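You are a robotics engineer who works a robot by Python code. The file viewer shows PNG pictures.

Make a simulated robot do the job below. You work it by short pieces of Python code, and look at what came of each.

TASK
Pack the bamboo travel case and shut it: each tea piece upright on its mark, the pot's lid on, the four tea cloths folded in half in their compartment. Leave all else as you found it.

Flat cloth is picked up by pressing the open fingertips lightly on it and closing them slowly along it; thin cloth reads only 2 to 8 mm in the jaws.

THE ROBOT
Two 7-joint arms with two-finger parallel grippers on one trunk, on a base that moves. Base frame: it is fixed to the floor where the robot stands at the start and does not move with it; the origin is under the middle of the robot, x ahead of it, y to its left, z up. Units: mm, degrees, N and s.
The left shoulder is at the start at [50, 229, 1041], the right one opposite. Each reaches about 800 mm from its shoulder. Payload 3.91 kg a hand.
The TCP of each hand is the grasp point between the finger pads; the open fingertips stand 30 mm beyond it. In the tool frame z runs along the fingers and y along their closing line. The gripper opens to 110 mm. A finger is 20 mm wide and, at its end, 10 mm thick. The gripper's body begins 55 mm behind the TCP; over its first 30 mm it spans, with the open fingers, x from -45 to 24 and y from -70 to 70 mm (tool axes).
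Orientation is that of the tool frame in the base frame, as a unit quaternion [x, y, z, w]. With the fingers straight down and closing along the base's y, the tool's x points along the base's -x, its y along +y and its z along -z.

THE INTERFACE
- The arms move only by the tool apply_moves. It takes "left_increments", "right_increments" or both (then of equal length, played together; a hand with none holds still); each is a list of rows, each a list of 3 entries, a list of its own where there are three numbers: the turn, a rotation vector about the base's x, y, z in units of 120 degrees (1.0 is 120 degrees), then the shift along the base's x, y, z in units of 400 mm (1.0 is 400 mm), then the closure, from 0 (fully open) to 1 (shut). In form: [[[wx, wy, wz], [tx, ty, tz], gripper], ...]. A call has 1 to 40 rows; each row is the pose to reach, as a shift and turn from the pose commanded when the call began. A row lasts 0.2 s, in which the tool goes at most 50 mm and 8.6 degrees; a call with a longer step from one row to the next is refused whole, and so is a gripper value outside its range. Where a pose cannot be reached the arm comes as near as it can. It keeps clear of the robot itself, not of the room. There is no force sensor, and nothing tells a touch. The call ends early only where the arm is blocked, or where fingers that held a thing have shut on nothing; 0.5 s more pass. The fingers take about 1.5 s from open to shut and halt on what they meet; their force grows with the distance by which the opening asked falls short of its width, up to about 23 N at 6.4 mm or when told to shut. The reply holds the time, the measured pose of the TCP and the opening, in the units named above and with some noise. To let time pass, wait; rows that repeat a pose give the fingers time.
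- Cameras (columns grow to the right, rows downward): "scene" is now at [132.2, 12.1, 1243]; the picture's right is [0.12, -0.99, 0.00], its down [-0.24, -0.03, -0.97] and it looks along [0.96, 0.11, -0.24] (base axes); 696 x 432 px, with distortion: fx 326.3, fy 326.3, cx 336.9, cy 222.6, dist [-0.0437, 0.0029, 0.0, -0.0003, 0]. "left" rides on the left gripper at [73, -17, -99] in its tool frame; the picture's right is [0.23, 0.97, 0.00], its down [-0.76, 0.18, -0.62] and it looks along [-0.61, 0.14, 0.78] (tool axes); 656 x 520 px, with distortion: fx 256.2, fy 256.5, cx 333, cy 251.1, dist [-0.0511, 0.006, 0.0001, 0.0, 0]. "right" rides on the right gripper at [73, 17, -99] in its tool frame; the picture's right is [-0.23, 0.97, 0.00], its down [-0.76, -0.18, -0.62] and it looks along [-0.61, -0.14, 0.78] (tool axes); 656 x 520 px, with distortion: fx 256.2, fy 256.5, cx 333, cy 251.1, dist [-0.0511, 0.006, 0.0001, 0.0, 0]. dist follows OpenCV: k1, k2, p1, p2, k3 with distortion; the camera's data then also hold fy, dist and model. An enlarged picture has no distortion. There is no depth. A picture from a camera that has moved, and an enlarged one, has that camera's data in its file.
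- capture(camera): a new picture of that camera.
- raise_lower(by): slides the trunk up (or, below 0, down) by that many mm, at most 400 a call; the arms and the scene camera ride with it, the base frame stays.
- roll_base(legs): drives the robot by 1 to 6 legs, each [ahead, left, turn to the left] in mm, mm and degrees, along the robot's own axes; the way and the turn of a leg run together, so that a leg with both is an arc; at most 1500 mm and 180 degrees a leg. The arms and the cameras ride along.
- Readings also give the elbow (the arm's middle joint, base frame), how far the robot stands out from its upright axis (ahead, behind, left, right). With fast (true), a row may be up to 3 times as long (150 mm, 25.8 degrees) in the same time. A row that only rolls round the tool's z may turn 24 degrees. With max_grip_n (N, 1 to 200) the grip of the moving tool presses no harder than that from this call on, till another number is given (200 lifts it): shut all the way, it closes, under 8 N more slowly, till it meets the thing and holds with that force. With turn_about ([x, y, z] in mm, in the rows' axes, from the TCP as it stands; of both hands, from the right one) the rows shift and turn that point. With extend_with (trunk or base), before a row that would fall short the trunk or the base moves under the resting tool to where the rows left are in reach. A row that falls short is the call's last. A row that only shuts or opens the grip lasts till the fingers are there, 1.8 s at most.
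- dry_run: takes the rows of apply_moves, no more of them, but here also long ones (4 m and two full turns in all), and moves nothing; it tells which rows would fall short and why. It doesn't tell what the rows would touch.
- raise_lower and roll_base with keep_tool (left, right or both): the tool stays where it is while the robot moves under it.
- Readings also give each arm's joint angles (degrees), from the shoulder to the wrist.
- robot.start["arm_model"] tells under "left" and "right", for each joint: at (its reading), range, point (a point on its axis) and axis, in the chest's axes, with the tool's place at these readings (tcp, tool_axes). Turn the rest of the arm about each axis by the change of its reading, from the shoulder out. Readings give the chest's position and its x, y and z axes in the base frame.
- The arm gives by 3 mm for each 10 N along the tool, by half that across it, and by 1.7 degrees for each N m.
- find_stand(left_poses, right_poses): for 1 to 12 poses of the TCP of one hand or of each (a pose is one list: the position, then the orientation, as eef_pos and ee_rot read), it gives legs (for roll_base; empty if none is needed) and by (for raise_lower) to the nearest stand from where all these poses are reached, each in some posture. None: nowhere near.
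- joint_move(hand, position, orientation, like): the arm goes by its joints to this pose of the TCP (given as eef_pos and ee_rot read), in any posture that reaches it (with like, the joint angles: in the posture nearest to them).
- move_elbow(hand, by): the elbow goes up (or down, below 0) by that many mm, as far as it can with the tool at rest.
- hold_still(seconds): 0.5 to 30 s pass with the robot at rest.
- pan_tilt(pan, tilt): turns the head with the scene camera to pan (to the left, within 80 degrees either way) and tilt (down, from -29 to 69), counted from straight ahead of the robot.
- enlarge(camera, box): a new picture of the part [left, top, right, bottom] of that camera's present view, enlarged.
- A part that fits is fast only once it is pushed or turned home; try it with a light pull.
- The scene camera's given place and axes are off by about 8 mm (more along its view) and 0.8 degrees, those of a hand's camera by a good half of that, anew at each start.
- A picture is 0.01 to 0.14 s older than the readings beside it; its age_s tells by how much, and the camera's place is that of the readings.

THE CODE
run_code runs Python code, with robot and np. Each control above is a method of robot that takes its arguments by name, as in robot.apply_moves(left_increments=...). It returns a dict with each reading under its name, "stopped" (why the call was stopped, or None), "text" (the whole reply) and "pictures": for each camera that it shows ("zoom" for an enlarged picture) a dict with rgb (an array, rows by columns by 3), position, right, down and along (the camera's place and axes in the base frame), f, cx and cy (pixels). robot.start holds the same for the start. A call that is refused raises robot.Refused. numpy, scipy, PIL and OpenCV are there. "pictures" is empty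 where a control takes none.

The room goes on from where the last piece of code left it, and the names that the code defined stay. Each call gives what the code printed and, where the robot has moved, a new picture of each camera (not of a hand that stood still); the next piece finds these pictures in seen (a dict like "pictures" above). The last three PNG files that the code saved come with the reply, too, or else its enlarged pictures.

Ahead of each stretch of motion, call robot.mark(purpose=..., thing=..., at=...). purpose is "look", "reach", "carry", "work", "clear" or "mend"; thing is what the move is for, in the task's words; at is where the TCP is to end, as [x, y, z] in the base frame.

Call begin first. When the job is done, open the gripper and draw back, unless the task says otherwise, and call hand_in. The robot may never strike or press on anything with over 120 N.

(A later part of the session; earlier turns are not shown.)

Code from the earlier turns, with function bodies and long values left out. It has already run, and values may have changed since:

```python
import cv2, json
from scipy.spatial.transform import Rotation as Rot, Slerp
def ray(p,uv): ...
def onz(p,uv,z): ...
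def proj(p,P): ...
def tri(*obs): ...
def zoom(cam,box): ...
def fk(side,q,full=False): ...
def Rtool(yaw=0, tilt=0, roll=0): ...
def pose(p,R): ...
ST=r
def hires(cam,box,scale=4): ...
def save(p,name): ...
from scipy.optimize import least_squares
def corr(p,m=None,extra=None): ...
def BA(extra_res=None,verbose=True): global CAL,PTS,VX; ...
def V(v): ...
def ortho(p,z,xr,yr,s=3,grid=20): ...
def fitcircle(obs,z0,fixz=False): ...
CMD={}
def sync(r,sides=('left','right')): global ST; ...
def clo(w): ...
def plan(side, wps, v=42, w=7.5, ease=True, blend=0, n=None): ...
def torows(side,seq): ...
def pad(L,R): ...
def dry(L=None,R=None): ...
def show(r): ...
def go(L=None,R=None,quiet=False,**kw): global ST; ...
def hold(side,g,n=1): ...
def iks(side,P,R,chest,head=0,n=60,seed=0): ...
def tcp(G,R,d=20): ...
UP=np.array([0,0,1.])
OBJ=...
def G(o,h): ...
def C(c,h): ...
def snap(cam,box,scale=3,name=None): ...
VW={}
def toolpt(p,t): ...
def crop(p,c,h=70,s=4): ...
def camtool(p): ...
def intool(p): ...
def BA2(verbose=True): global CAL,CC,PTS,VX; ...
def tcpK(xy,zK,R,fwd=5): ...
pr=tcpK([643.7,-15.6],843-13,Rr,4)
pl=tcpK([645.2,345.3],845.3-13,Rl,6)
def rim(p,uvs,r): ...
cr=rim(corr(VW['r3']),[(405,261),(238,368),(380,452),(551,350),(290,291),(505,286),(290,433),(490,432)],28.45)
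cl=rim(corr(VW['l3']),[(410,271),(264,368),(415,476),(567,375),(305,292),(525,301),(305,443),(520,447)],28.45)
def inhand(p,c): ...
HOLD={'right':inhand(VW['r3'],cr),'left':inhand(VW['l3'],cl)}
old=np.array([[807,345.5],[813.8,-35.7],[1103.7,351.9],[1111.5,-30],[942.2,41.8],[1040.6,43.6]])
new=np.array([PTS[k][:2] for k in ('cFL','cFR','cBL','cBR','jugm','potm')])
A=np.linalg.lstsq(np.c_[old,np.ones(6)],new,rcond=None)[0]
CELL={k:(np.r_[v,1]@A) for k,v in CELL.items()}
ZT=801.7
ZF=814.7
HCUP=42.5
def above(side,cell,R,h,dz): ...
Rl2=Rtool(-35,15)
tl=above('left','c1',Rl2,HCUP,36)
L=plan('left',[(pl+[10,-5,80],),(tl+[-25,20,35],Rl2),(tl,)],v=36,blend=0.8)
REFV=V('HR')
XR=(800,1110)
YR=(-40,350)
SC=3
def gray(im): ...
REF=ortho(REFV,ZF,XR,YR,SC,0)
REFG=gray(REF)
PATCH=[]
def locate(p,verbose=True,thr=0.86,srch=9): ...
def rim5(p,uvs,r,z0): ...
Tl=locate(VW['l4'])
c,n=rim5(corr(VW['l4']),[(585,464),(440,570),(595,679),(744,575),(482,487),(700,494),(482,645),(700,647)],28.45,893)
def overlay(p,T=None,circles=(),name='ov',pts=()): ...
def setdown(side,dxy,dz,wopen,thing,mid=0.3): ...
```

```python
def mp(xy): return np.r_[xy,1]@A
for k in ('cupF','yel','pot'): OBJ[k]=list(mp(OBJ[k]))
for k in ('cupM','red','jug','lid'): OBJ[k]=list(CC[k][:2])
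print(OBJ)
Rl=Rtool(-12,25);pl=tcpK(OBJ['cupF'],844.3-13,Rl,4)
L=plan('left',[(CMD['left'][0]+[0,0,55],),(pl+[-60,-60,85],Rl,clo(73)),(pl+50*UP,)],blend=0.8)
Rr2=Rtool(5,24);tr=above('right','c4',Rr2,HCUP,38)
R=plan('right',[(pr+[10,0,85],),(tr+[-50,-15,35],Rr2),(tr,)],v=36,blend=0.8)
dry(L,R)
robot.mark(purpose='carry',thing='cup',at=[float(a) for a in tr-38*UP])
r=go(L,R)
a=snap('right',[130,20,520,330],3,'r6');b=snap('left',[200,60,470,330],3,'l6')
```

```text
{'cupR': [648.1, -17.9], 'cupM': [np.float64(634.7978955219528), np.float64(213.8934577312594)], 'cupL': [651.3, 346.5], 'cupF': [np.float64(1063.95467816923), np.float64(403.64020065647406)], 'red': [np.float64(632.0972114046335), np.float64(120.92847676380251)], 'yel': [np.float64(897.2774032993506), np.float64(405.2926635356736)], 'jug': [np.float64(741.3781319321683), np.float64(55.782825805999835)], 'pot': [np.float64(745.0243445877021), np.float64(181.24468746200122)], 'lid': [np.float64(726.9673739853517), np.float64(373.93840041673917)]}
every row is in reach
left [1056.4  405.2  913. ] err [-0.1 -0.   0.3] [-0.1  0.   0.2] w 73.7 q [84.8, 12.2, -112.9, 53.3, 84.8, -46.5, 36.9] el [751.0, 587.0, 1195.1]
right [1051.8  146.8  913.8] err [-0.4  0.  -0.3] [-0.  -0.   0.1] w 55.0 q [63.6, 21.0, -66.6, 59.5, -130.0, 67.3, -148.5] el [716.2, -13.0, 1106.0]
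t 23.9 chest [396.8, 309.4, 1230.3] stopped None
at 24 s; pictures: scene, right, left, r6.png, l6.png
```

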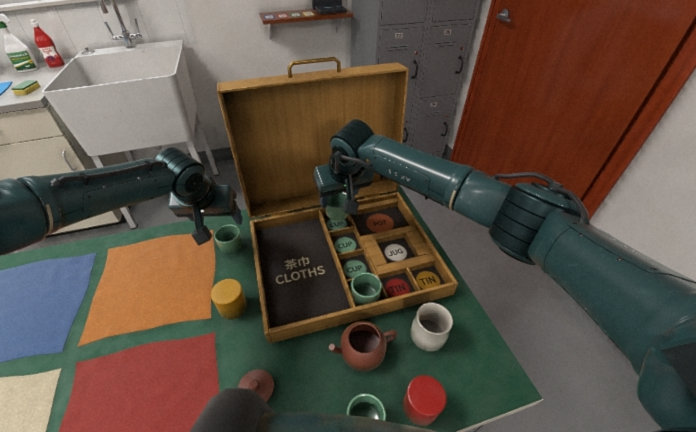

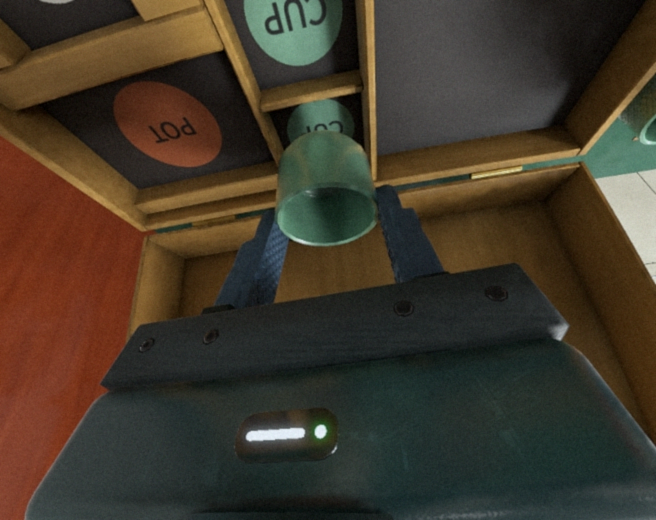

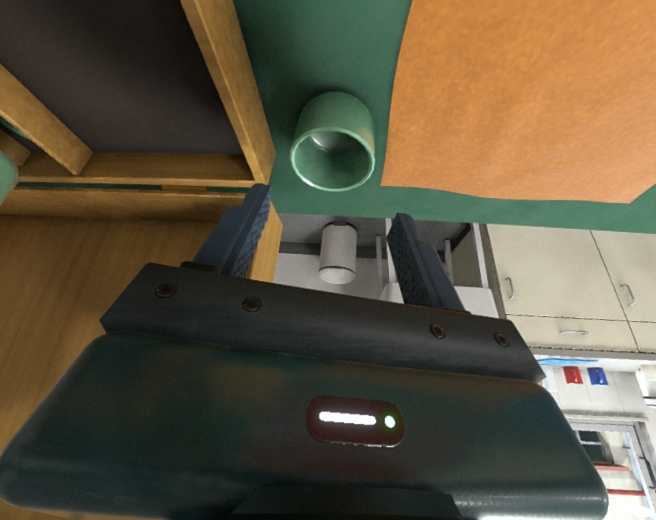

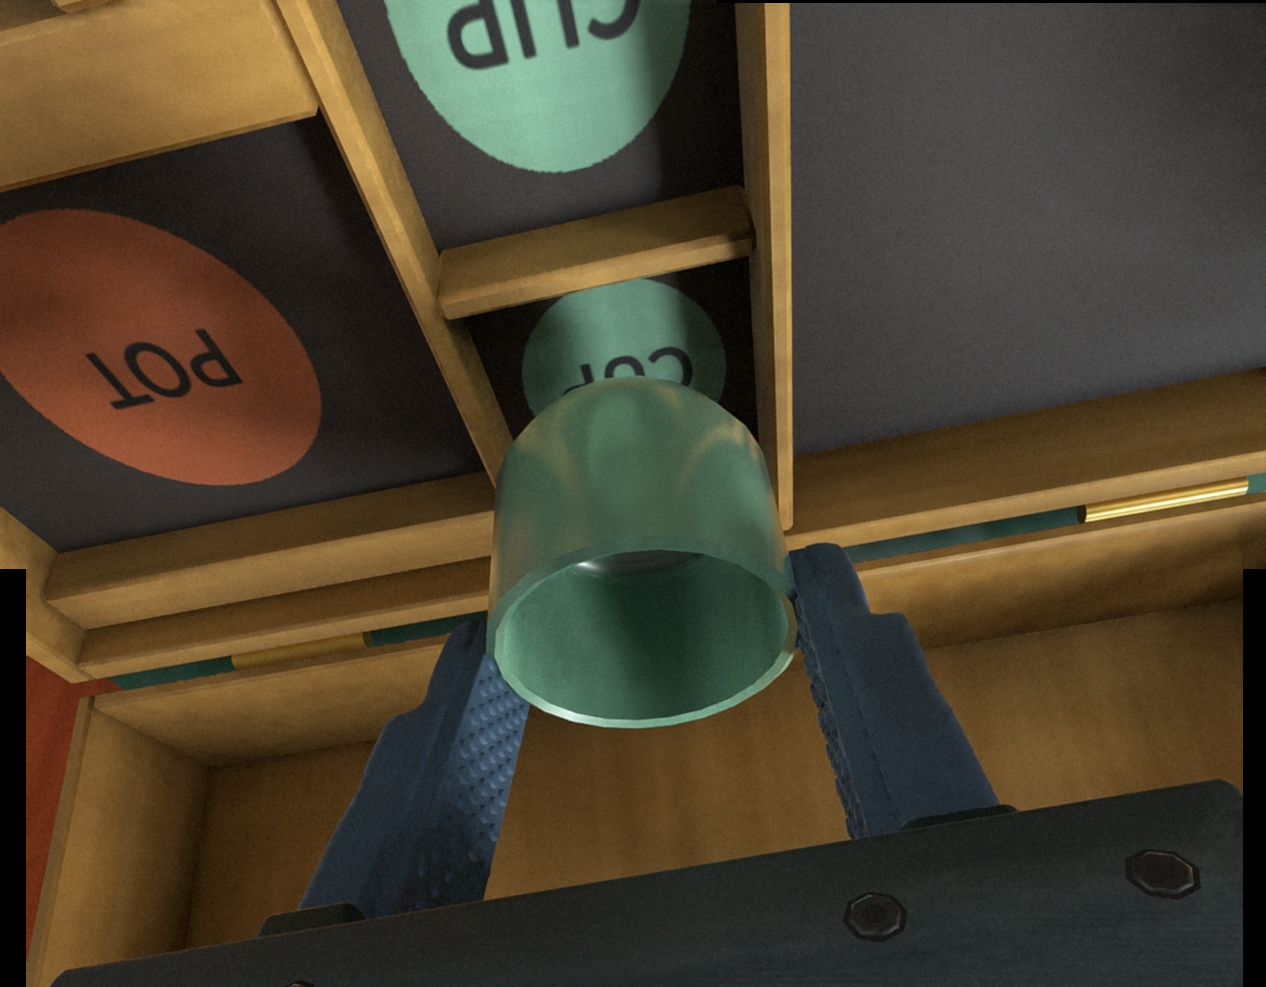

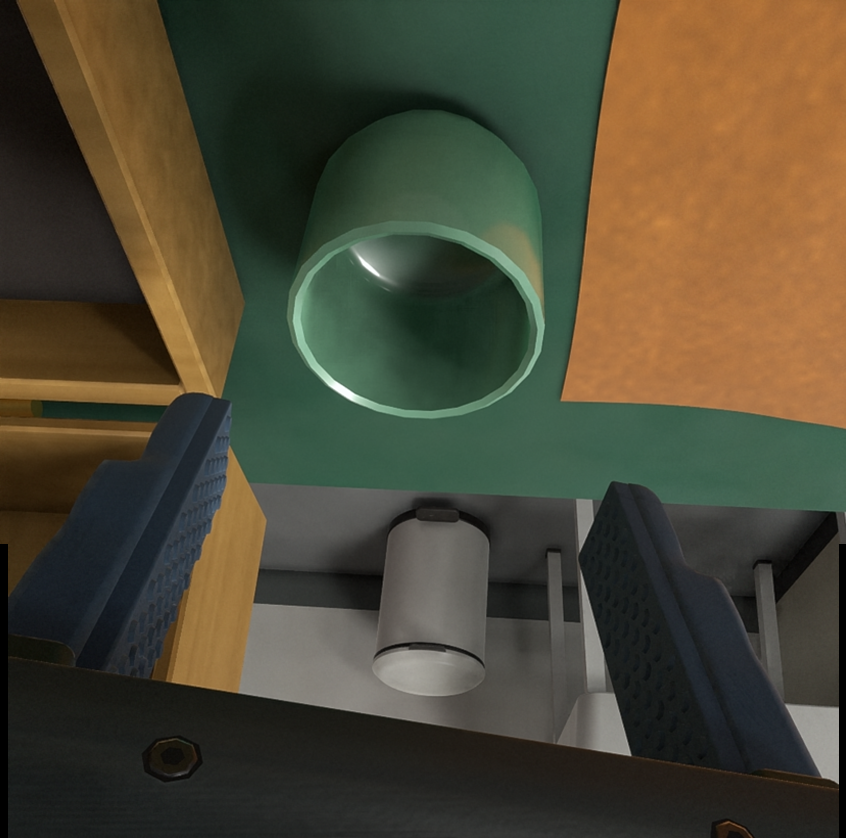

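```python
Tr=locate(VW['r6']);print('cell',Tr(np.r_[CELL['c4'],ZF]),CELL['c4'])
c,n=rim5(corr(VW['r6']),[(655,537),(487,643),(630,728),(799,624),(540,567),(755,562),(540,709),(740,706)],28.45,893)
overlay(VW['r6'],circles=[(Tr(np.r_[CELL[k],ZF]),33 if k=='pot' else 24.5,(255,255,0)) for k in CELL]+[(c,28.45,(255,0,0)),(c-n*36,27.5,(255,0,255))])
cf=rim(corr(VW['l6']),[(412,221),(288,315),(420,418),(546,322),(325,244),(510,252),(325,387),(510,388)],28.45)
```

```text
patches 8 inliers 6 T [6.36, 0.42, -6.41, -0.03, -0.15, 0.42] span [1008.    33.3  814.7] [1063.7  146.3  814.7]
cell [1065.1  148.6  808.6] [1058.3  147.4]
rim5 [1059.1  147.1  893.9] lean deg [-1.5 -2. ] res 0.31
rim [1068.6  397.9  846.1] res 1.17
at 24 s; pictures: ov.png
```

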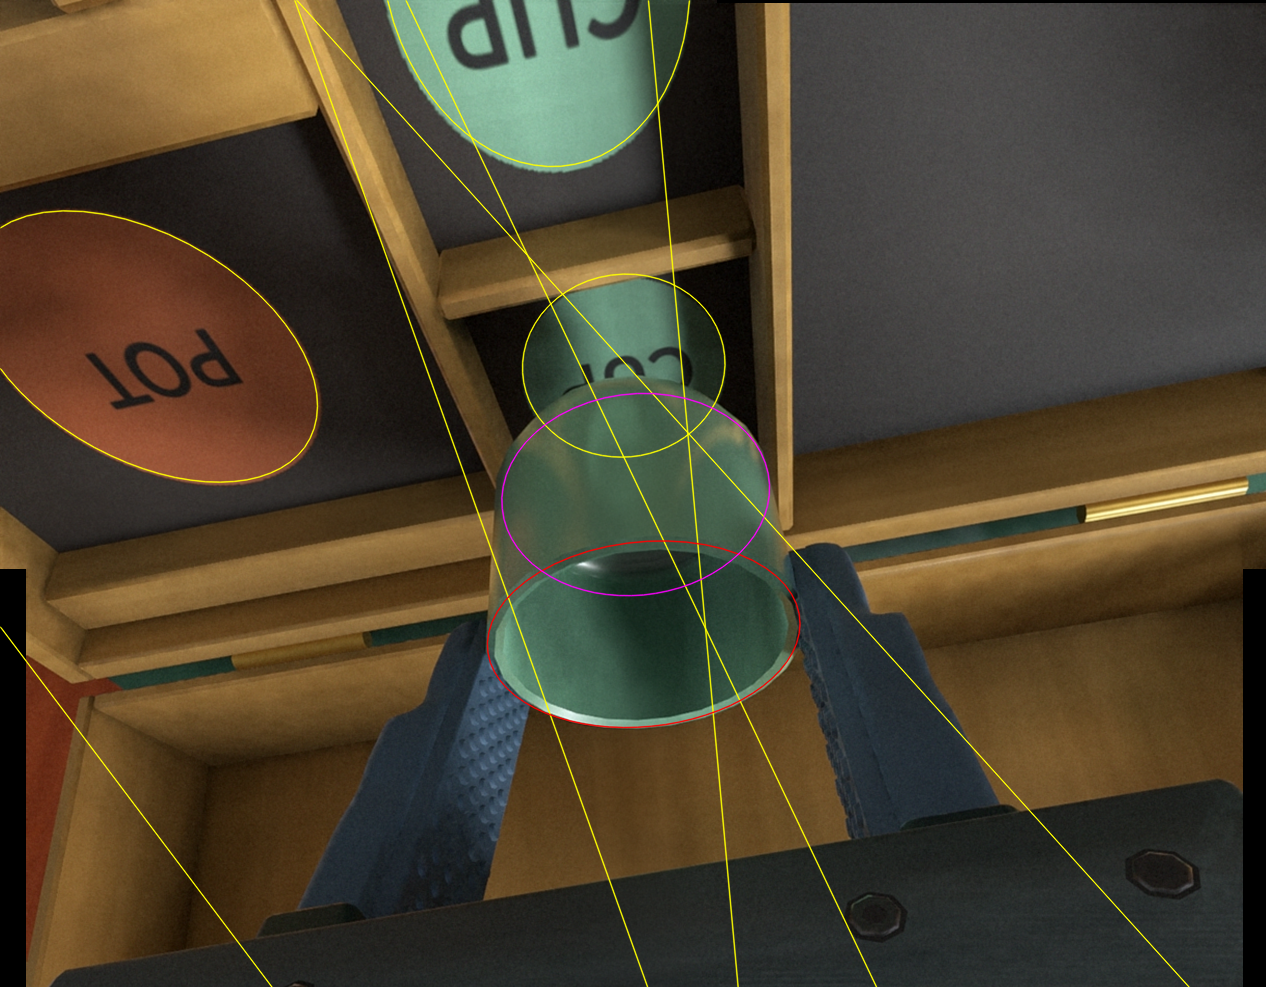

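```python
from scipy.ndimage import map_coordinates
def samp(img,uv): return np.stack([map_coordinates(img[...,k].astype(np.float32),[uv[:,1],uv[:,0]],order=1,mode='constant') for k in range(3)],1)
def markedges(pc,T,c,r,w=3.0):
    out=[];rs=np.arange(-w-1.5,w+1.51,0.15);H,W=pc['rgb'].shape[:2]
    th=np.linspace(0,2*np.pi,60,endpoint=False)
    P=np.array([c[0],c[1],ZF])+(r+rs)[None,:,None]*np.c_[np.cos(th),np.sin(th),0*th][:,None,:]
    Q=T(P.reshape(-1,3))
    if ((Q-pc['position'])@pc['along']).min()<20: return []
    uv=proj(pc,Q);col=samp(pc['rgb'],uv).reshape(len(th),len(rs),3);uv=uv.reshape(len(th),len(rs),2)
    for i in range(len(th)):
        if uv[i].min()<3 or uv[i,:,0].max()>W-4 or uv[i,:,1].max()>H-4: continue
        m=col[i].max(1);g=m[:-8]-m[8:];j=int(np.argmax(g[6:-6]))+6+4
        ci=col[i,max(0,j-9):j-4].mean(0);co=col[i,j+5:j+10].mean(0)
        if co.max()<6 or co.max()-co.min()>0.3*co.max()+3 or ci.max()<1.6*co.max(): continue
        half=(ci.max()+co.max())/2;k=j-5+int(np.argmax(m[j-5:j+6]<half))
        out.append(uv[i,k]*.5+uv[i,k-1]*.5)
    return out
MARK={}
for k,c in CELL.items():
    e=markedges(REFV,lambda P:P,c,33.5 if k=='pot' else 24.8)
    h=np.array([onz(REFV,uv,ZF)[:2] for uv in e]);s=least_squares(lambda x:np.linalg.norm(h-x[:2],axis=1)-x[2],[c[0],c[1],25],loss='cauchy',f_scale=0.3)
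    MARK[k]=s.x;print(k,len(e),s.x,s.x[:2]-c)
def locate2(p,T0=None,verbose=True,skip=()):
    pc=corr(p);T=T0 or locate(p,verbose);o=pc['position']
    for it in range(2):
        O=[];M=[]
        for k,m in MARK.items():
            if k in skip: continue
            e=markedges(pc,T,m[:2],m[2],3 if it==0 else 1.5);O+=e;M+=[m]*len(e)
        Dd=np.array([ray(pc,uv)[1] for uv in O]);M=np.array(M)
        def res(x):
            Ri=Rot.from_rotvec(np.radians(x[3:])).inv();oo=o+Ri.apply(-x[:3]);dd=Ri.apply(Dd)
            t=(ZF-oo[2])/dd[:,2];h=oo+dd*t[:,None]
            return np.r_[(np.linalg.norm(h[:,:2]-M[:,:2],axis=1)-M[:,2])*np.clip(180/t,.3,1.2)/0.6,x[:3]/6,x[3:]/0.35]
        c0=np.r_[M[:,:2].mean(0),ZF];s=least_squares(res,np.r_[T(c0)-c0,0,0,0],loss='cauchy',f_scale=1.0);xx=s.x.copy()
        T=lambda P,xx=xx:Rot.from_rotvec(np.radians(xx[3:])).apply(np.array(P,float)-o)+o+xx[:3]
    if verbose: print('edges',len(O),'inl',(np.abs(res(xx)[:-6])<1).sum(),'T',np.round(xx,2).tolist())
    return T
def marks(p,T):
    pc=corr(p);return [(T(np.r_[m[:2],ZF]),m[2],(255,255,0)) for m in MARK.values() if (T(np.r_[m[:2],ZF])-pc['position'])@pc['along']>60]
Tr=locate2(VW['r6']);print('c4',Tr(np.r_[MARK['c4'][:2],ZF]))
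Tl=locate2(VW['l4']);print('c1',Tl(np.r_[MARK['c1'][:2],ZF]))
overlay(VW['r6'],circles=marks(VW['r6'],Tr))
```

```text
c1 51 [845.7 143.5  24.9] [ 0.4 -0.7]
c2 58 [916.8 144.7  24.8] [ 0.4 -0.5]
c3 50 [988.1 146.   24.8] [ 0.5 -0.4]
c4 42 [1059.1  147.3   24.9] [ 0.8 -0.1]
red 42 [846.2  75.   24.9] [0.1 0.1]
yel 19 [847.3   6.3  25. ] [ 0.4 -0.5]
jug 60 [937.3  42.3  24.9] [ 0.8 -0.4]
pot 33 [1034.9   44.    33.8] [ 0.3 -0.2]
patches 8 inliers 6 T [6.36, 0.42, -6.41, -0.03, -0.15, 0.42] span [1008.    33.3  814.7] [1063.7  146.3  814.7]
edges 93 inl 92 T [6.79, 0.24, -6.45, 0.07, -0.09, 0.38]
c4 [1066.2  148.5  808.4]
patches 23 inliers 23 T [-1.2, -4.29, -0.88, -0.79, 0.23, 0.48] span [846.  -14.7 814.7] [1034.7  282.   814.7]
edges 101 inl 98 T [-1.34, -4.65, -1.09, -0.75, 0.19, 0.53]
c1 [844.2 137.4 813.9]
at 24 s; pictures: ov.png
```

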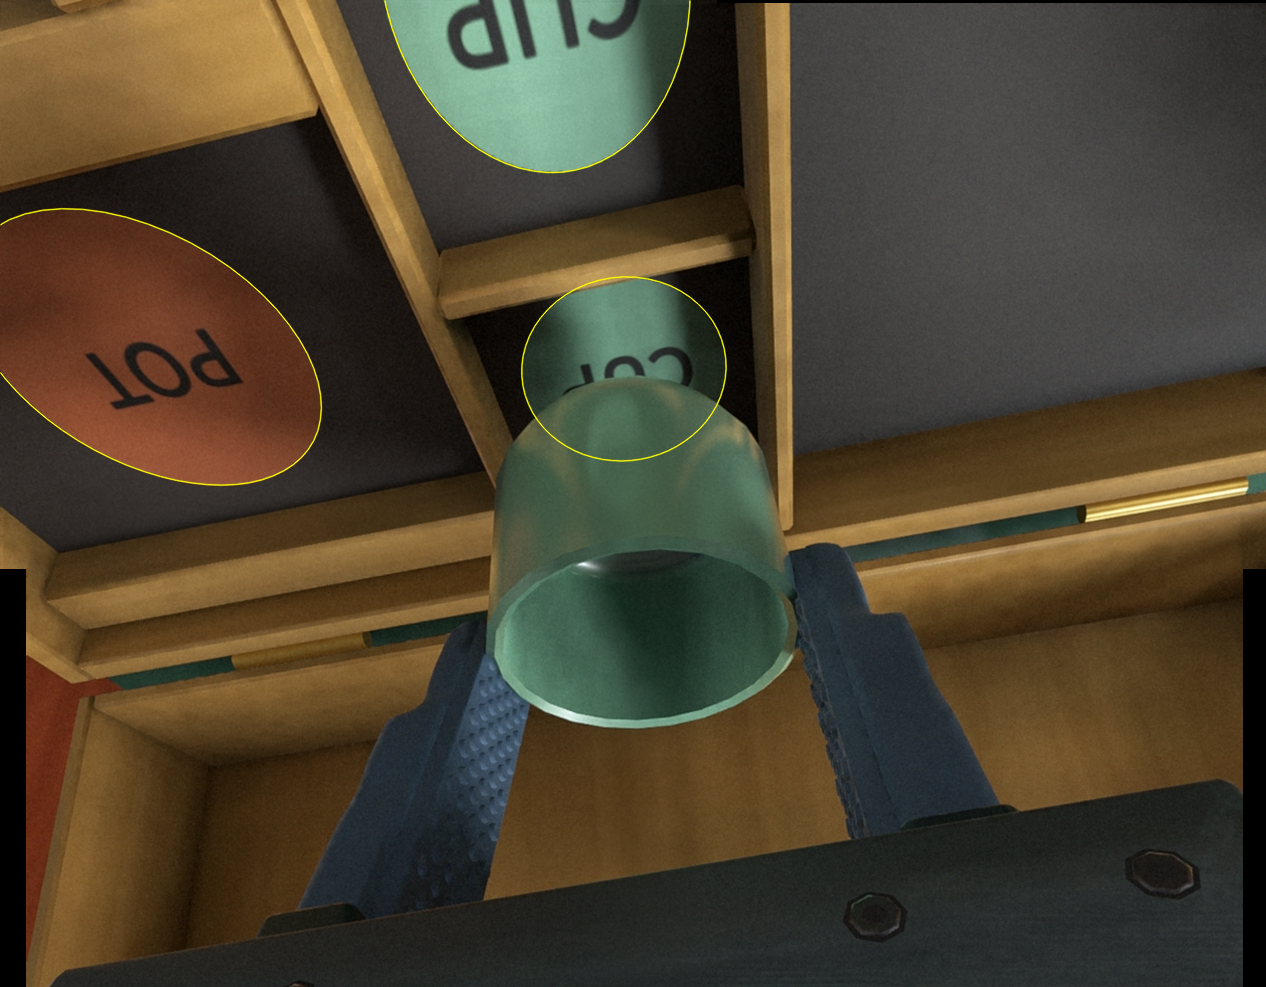

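```python
p=np.array(ST['right_eef_pos']);t=p+[6.3,1.2,-42]
pl=tcpK(cf[:2],cf[2]-13,Rl,4)
robot.mark(purpose='carry',thing='cup',at=[float(a) for a in t])
r=go(plan('left',[(pl+25*UP,),(pl,)],v=15),plan('right',[(p+[6.3,1.2,-7],),(t,)],v=12))
if abs(r['right_eef_pos'][2]-t[2])<2:
    robot.mark(purpose='clear',thing='cup',at=[float(a) for a in t])
    r=go(hold('left',clo(45)),hold('right',clo(67)))
a=snap('right',[200,100,470,330],3,'r7');b=snap('left',[200,100,470,330],3,'l7')
```

```text
left [1061.6  399.7  864.3] err [ 0.4  0.3 -0.2] [-0.1  0.   0.2] w 73.7 q [78.7, 6.8, -114.1, 42.4, 87.2, -42.3, 32.3] el [748.9, 558.1, 1161.9]
right [1058.   148.1  871.2] err [-0.1  0.1 -0.6] [-0.  -0.   0.1] w 55.0 q [61.6, 17.2, -67.9, 50.8, -130.4, 60.9, -151.1] el [716.0, 7.1, 1094.1]
t 25.5 chest [396.9, 309.5, 1230.3] stopped None
left [1061.6  399.8  864.4] err [ 0.4  0.4 -0.1] [-0.1  0.   0.2] w 55.4 q [78.7, 6.8, -114.1, 42.3, 87.2, -42.3, 32.2] el [748.9, 558.0, 1161.0]
right [1058.1  148.4  872.1] err [0.  0.4 0.3] [-0.  -0.   0.1] w 67.1 q [61.7, 17.3, -67.9, 51.0, -130.4, 61.0, -151.1] el [716.0, 7.1, 1094.1]
t 26.3 chest [396.8, 309.5, 1230.4] stopped None
at 26 s; pictures: scene, right, left, r7.png, l7.png
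```

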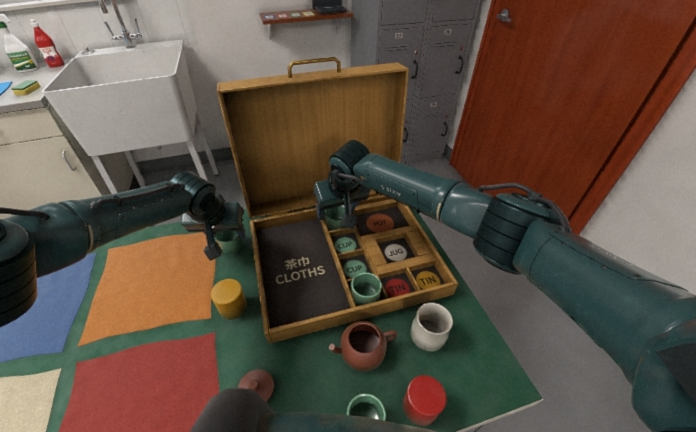

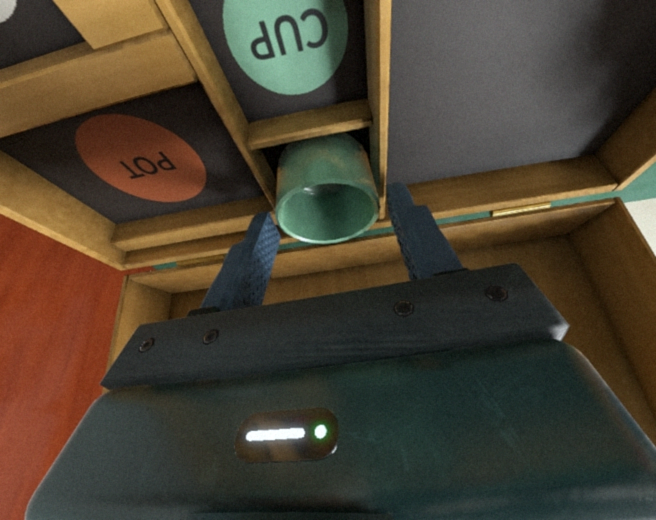

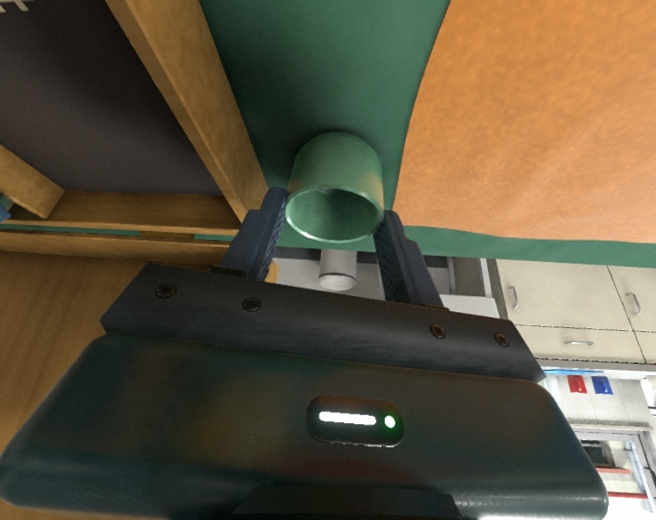

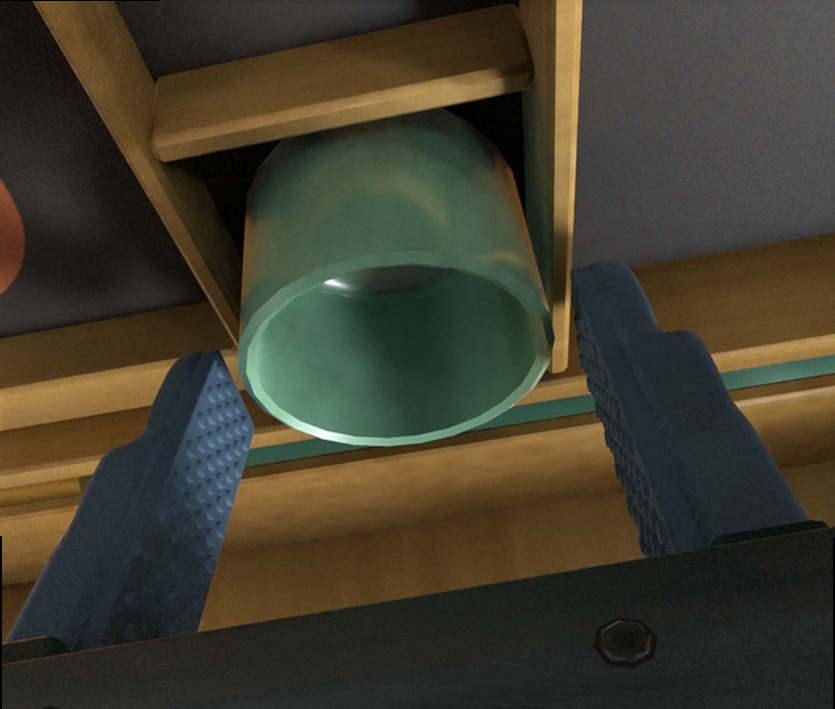

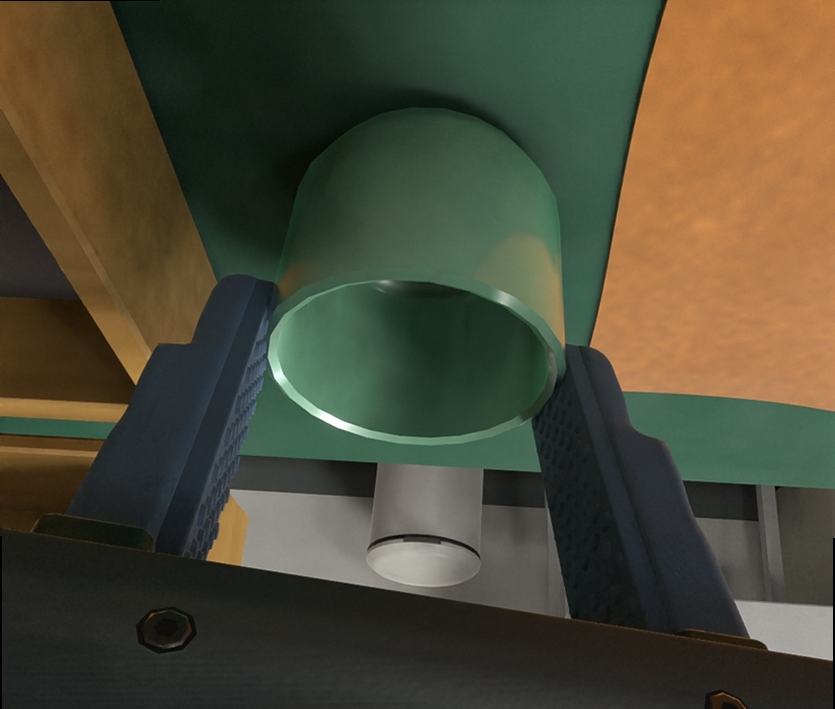

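```python
for k in MARK: CELL[k]=MARK[k][:2].copy()
c=rim(corr(VW['l7']),[(412,269),(267,355),(420,444),(566,365),(310,288),(520,297),(310,413),(520,422)],28.45)
HOLD['left']=inhand(VW['l7'],c)
Rl2=Rtool(-38,25);tl=above('left','c2',Rl2,42.8,42)+[0,-6,0]
L=plan('left',[(pl+[-10,0,75],),(tl+[0,45,30],Rl2),(tl,)],v=33,blend=0.8)
Rr=Rtool(25,10);pr=tcpK(OBJ['cupM'],843.5-13,Rr,7)
R=plan('right',[(CMD['right'][0]+[-10,0,55],),(pr+[70,-10,70],Rr,clo(76)),(pr+45*UP,)],blend=0.8)
print(len(L),len(R))
r=dry(L,R)
if 'every row' in r['text']:
    robot.mark(purpose='carry',thing='cup',at=[float(a) for a in tl-42*UP])
    r=go(L,R)
    a=snap('right',[200,60,470,330],3,'r8');b=snap('left',[130,20,520,330],3,'l8')
```

```text
rim [1070.   397.9  843.9] res 1.28
14 14
every row is in reach
left [909.6 143.9 919.4] err [-0.6 -0.3 -0.6] [-0.1 -0.2 -0. ] w 55.4 q [85.7, -12.4, -113.8, 61.1, 78.7, -48.4, 45.0] el [744.0, 455.1, 1201.1]
right [632.9 212.9 907.1] err [0.2 0.  0.3] [-0.1  0.2 -0.1] w 76.8 q [41.6, 38.5, -83.3, 141.4, -142.4, 99.2, -111.0] el [617.9, -95.9, 1043.0]
t 29.7 chest [396.8, 309.7, 1231.5] stopped None
at 30 s; pictures: scene, right, left, r8.png, l8.png
```

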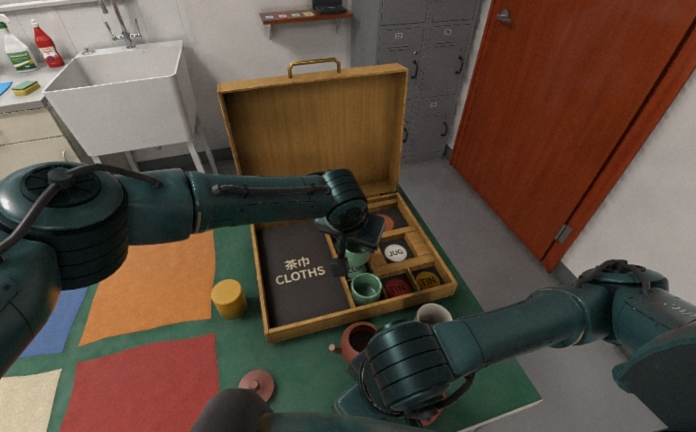

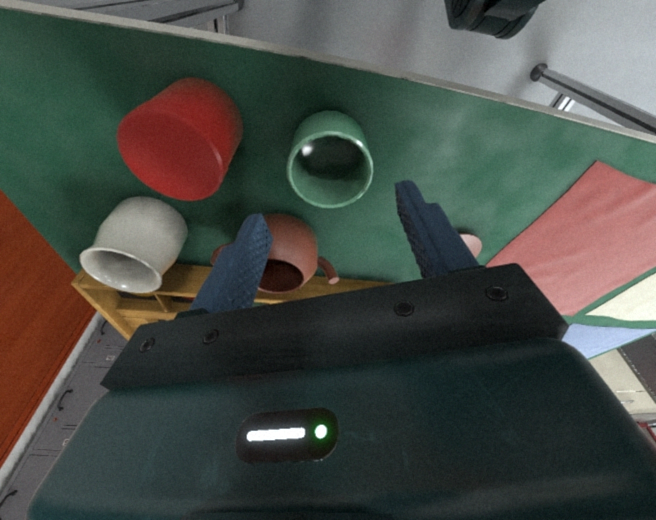

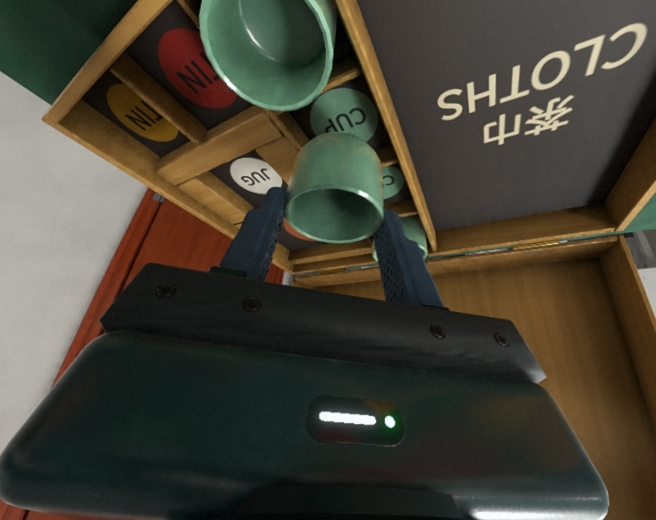

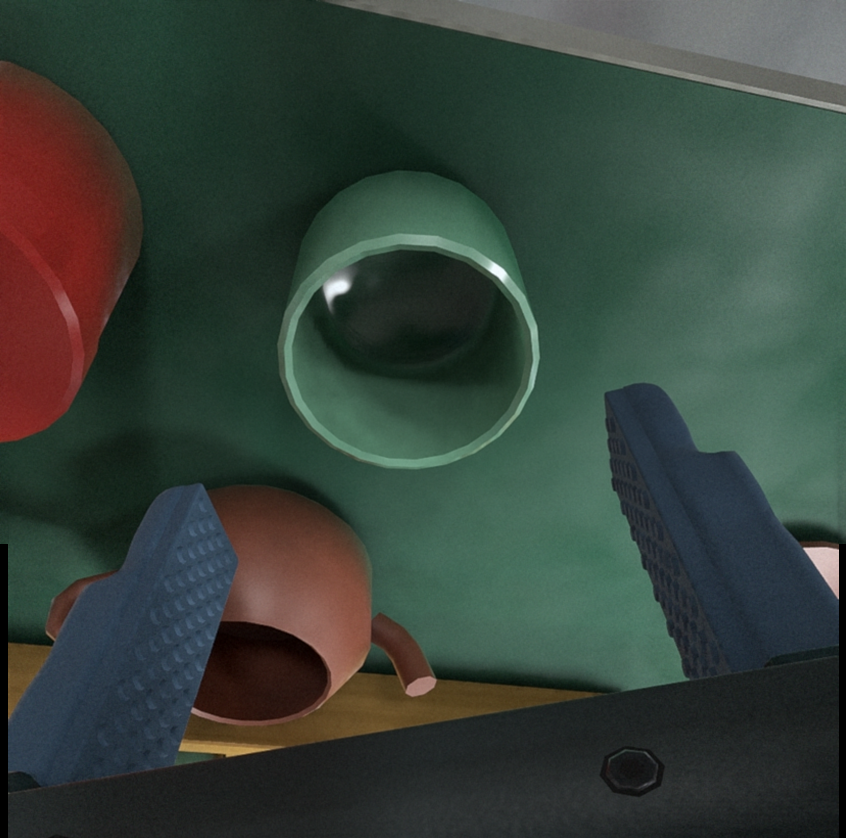

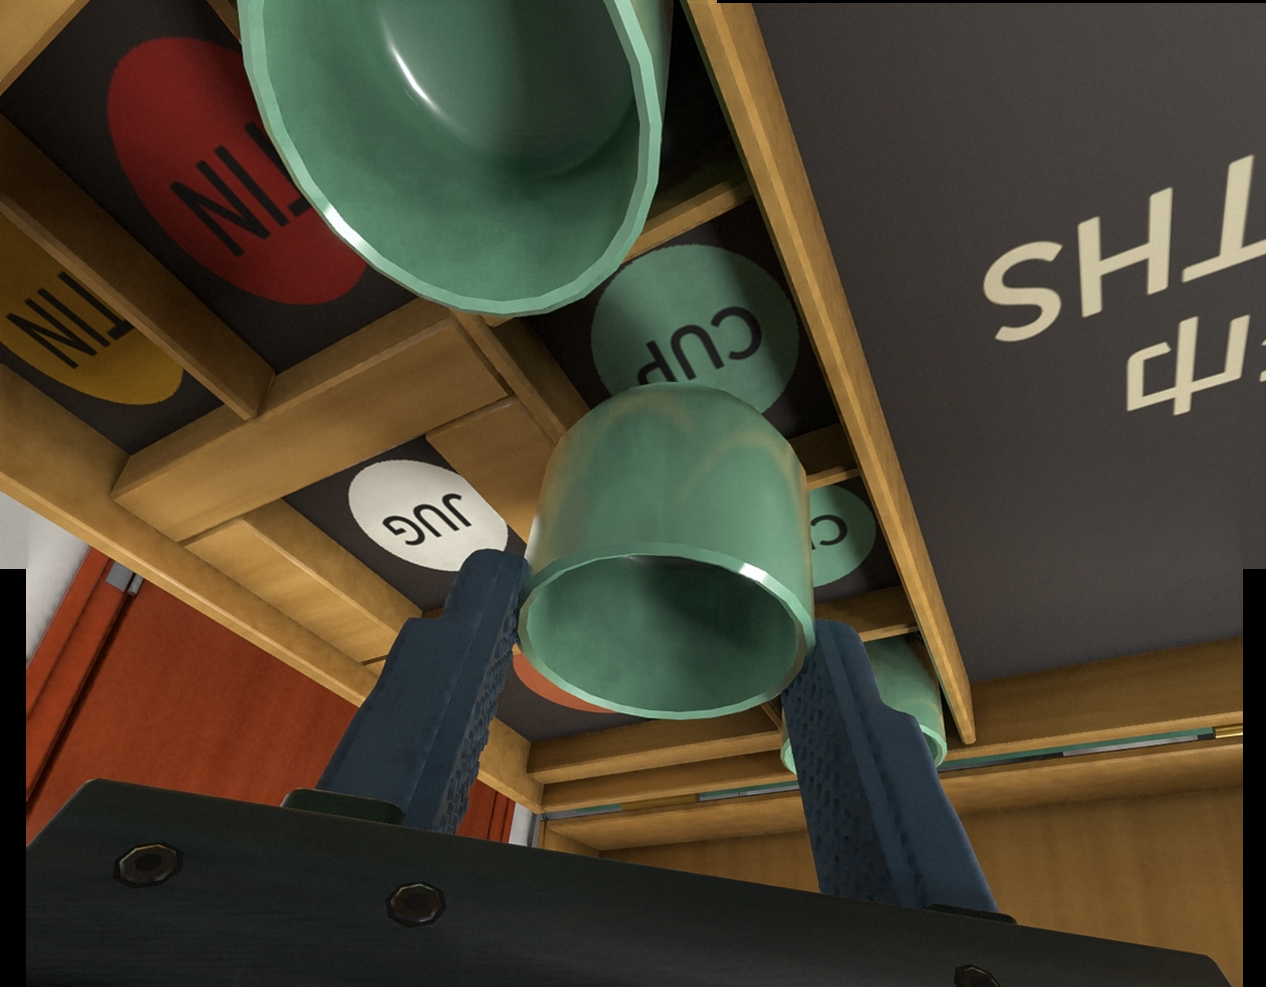

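```python
Tl=locate2(VW['l8'],skip=('c1','c4'));cell=Tl(np.r_[CELL['c2'],ZF]);print('cell',cell)
c,n=rim5(corr(VW['l8']),[(665,542),(518,628),(675,719),(817,640),(560,561),(770,571),(560,688),(770,699)],28.45,898)
cm=rim(corr(VW['r8']),[(412,234),(278,355),(408,469),(540,352),(318,268),(503,267),(315,434),(500,436)],28.45)
d=cell+[0,0,43]-c;print(d)
```

```text
patches 16 inliers 16 T [-0.37, -5.47, -1.45, -0.87, 0.21, 0.56] span [846.   14.3 814.7] [1034.7  254.   814.7]
edges 146 inl 137 T [0.08, -5.24, -1.31, -0.91, 0.32, 0.51]
cell [916.5 137.8 813.7]
rim5 [917.7 138.8 898. ] lean deg [-0.4  2.5] res 0.27
rim [632.  215.8 843.2] res 0.15
[ -1.2  -1.  -41.3]
at 30 s; pictures: none, as the robot has not moved
```

```python
p=np.array(ST['left_eef_pos']);t=p+[-1.2,-0.3,-41.8]
pr=tcpK(cm[:2],cm[2]-13,Rr,7)
robot.mark(purpose='carry',thing='cup',at=[float(a) for a in t])
r=go(plan('left',[(t,)],v=12),plan('right',[(pr+22*UP,),(pr,)],v=14))
if abs(r['left_eef_pos'][2]-t[2])<2:
    robot.mark(purpose='clear',thing='cup',at=[float(a) for a in t])
    r=go(hold('left',clo(67)),hold('right',clo(45)))
a=snap('right',[200,100,470,330],3,'r9');b=snap('left',[200,100,470,330],3,'l9')
```

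```text
left [908.9 144.1 877.5] err [ 0.5  0.5 -0.1] [-0.2 -0.2  0.1] w 55.4 q [80.0, -14.1, -115.5, 55.9, 75.9, -45.6, 44.0] el [736.8, 446.0, 1171.9]
right [630.1 214.7 861.1] err [ 0.3 -0.1 -0.4] [-0.2  0.2  0. ] w 76.8 q [38.2, 39.1, -88.2, 135.6, -149.5, 92.2, -112.5] el [604.0, -99.0, 1033.1]
t 31.2 chest [396.8, 309.7, 1231.5] stopped None
left [908.9 143.9 877.5] err [ 0.5  0.3 -0.1] [-0.3 -0.2  0.1] w 67.5 q [80.0, -14.1, -115.5, 55.8, 75.9, -45.6, 44.0] el [736.8, 446.0, 1171.9]
right [630.1 214.5 861.1] err [ 0.3 -0.3 -0.4] [-0.2  0.2  0. ] w 55.8 q [38.2, 39.1, -88.2, 135.6, -149.5, 92.2, -112.5] el [604.0, -99.0, 1033.1]
t 32.0 chest [396.7, 309.7, 1231.5] stopped None
at 32 s; pictures: scene, right, left, r9.png, l9.png
```

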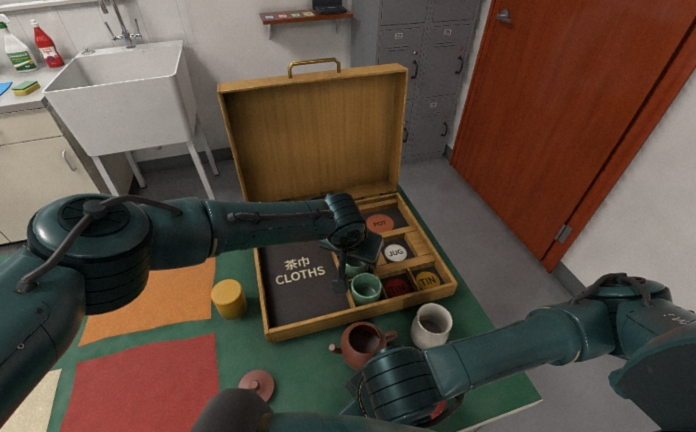

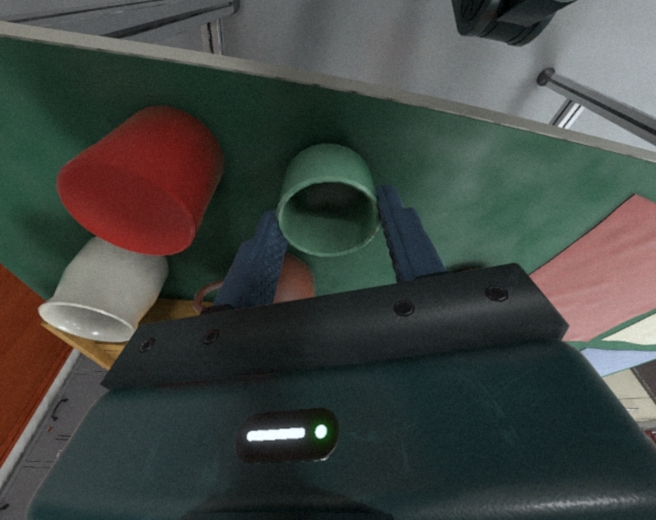

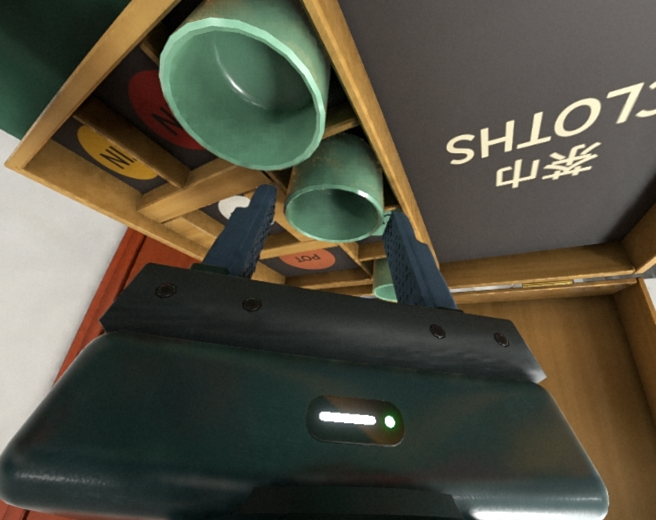

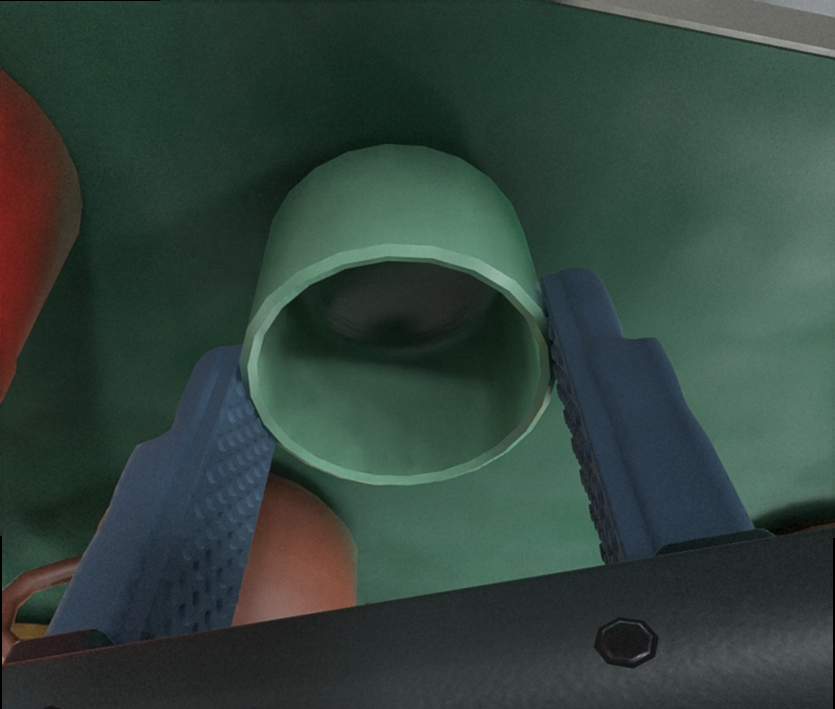

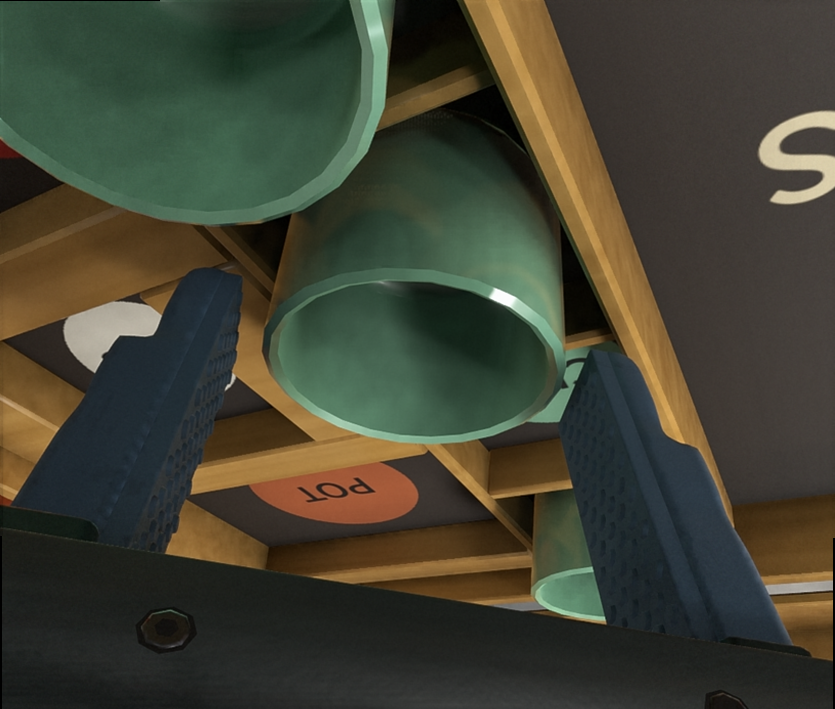

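```python
c=rim(corr(VW['r9']),[(403,243),(242,362),(400,486),(554,360),(290,277),(510,279),(290,452),(510,448)],28.45)
HOLD['right']=inhand(VW['r9'],c)
Rr2=Rtool(0,10);tr=above('right','c3',Rr2,43,47)+[5.5,1,-5.5]
R=plan('right',[(pr+[25,-5,60],),(pr+[90,-30,90],),(tr+[-45,-5,25],Rr2),(tr,)],v=33,blend=0.8)
Rl=Rtool(-22,27);HT=57.2;pl=tcpK(np.array(OBJ['yel'])+[2,-5],ZT+HT-26,Rl,2)
L=plan('left',[(CMD['left'][0]+[0,0,60],),(pl+[0,-40,75],Rl,clo(76)),(pl+55*UP,)],blend=0.8)
print(len(L),len(R))
r=dry(L,R)
if 'every row' in r['text']:
    robot.mark(purpose='carry',thing='cup',at=[float(a) for a in tr-47*UP])
    r=go(L,R)
    a=snap('right',[130,20,520,330],3,'r10');b=snap('left',[200,60,470,330],3,'l10')
```

```text
rim [632.5 215.9 841.7] res 0.36
10 15
every row is in reach
left [893.3 402.9 919.1] err [ 0.2  0.1 -0.1] [-0.1  0.2 -0.1] w 76.4 q [95.9, 28.8, -124.6, 104.0, 57.1, -44.8, 71.5] el [725.9, 674.1, 1248.0]
right [990.9 146.5 918.2] err [ 0.2 -0.3 -0.4] [-0.2 -0.2 -0. ] w 55.8 q [63.6, 23.7, -66.9, 67.5, -123.2, 83.2, -140.9] el [711.9, -27.0, 1109.0]
t 35.4 chest [396.8, 309.7, 1231.0] stopped None
at 35 s; pictures: scene, right, left, r10.png, l10.png
```

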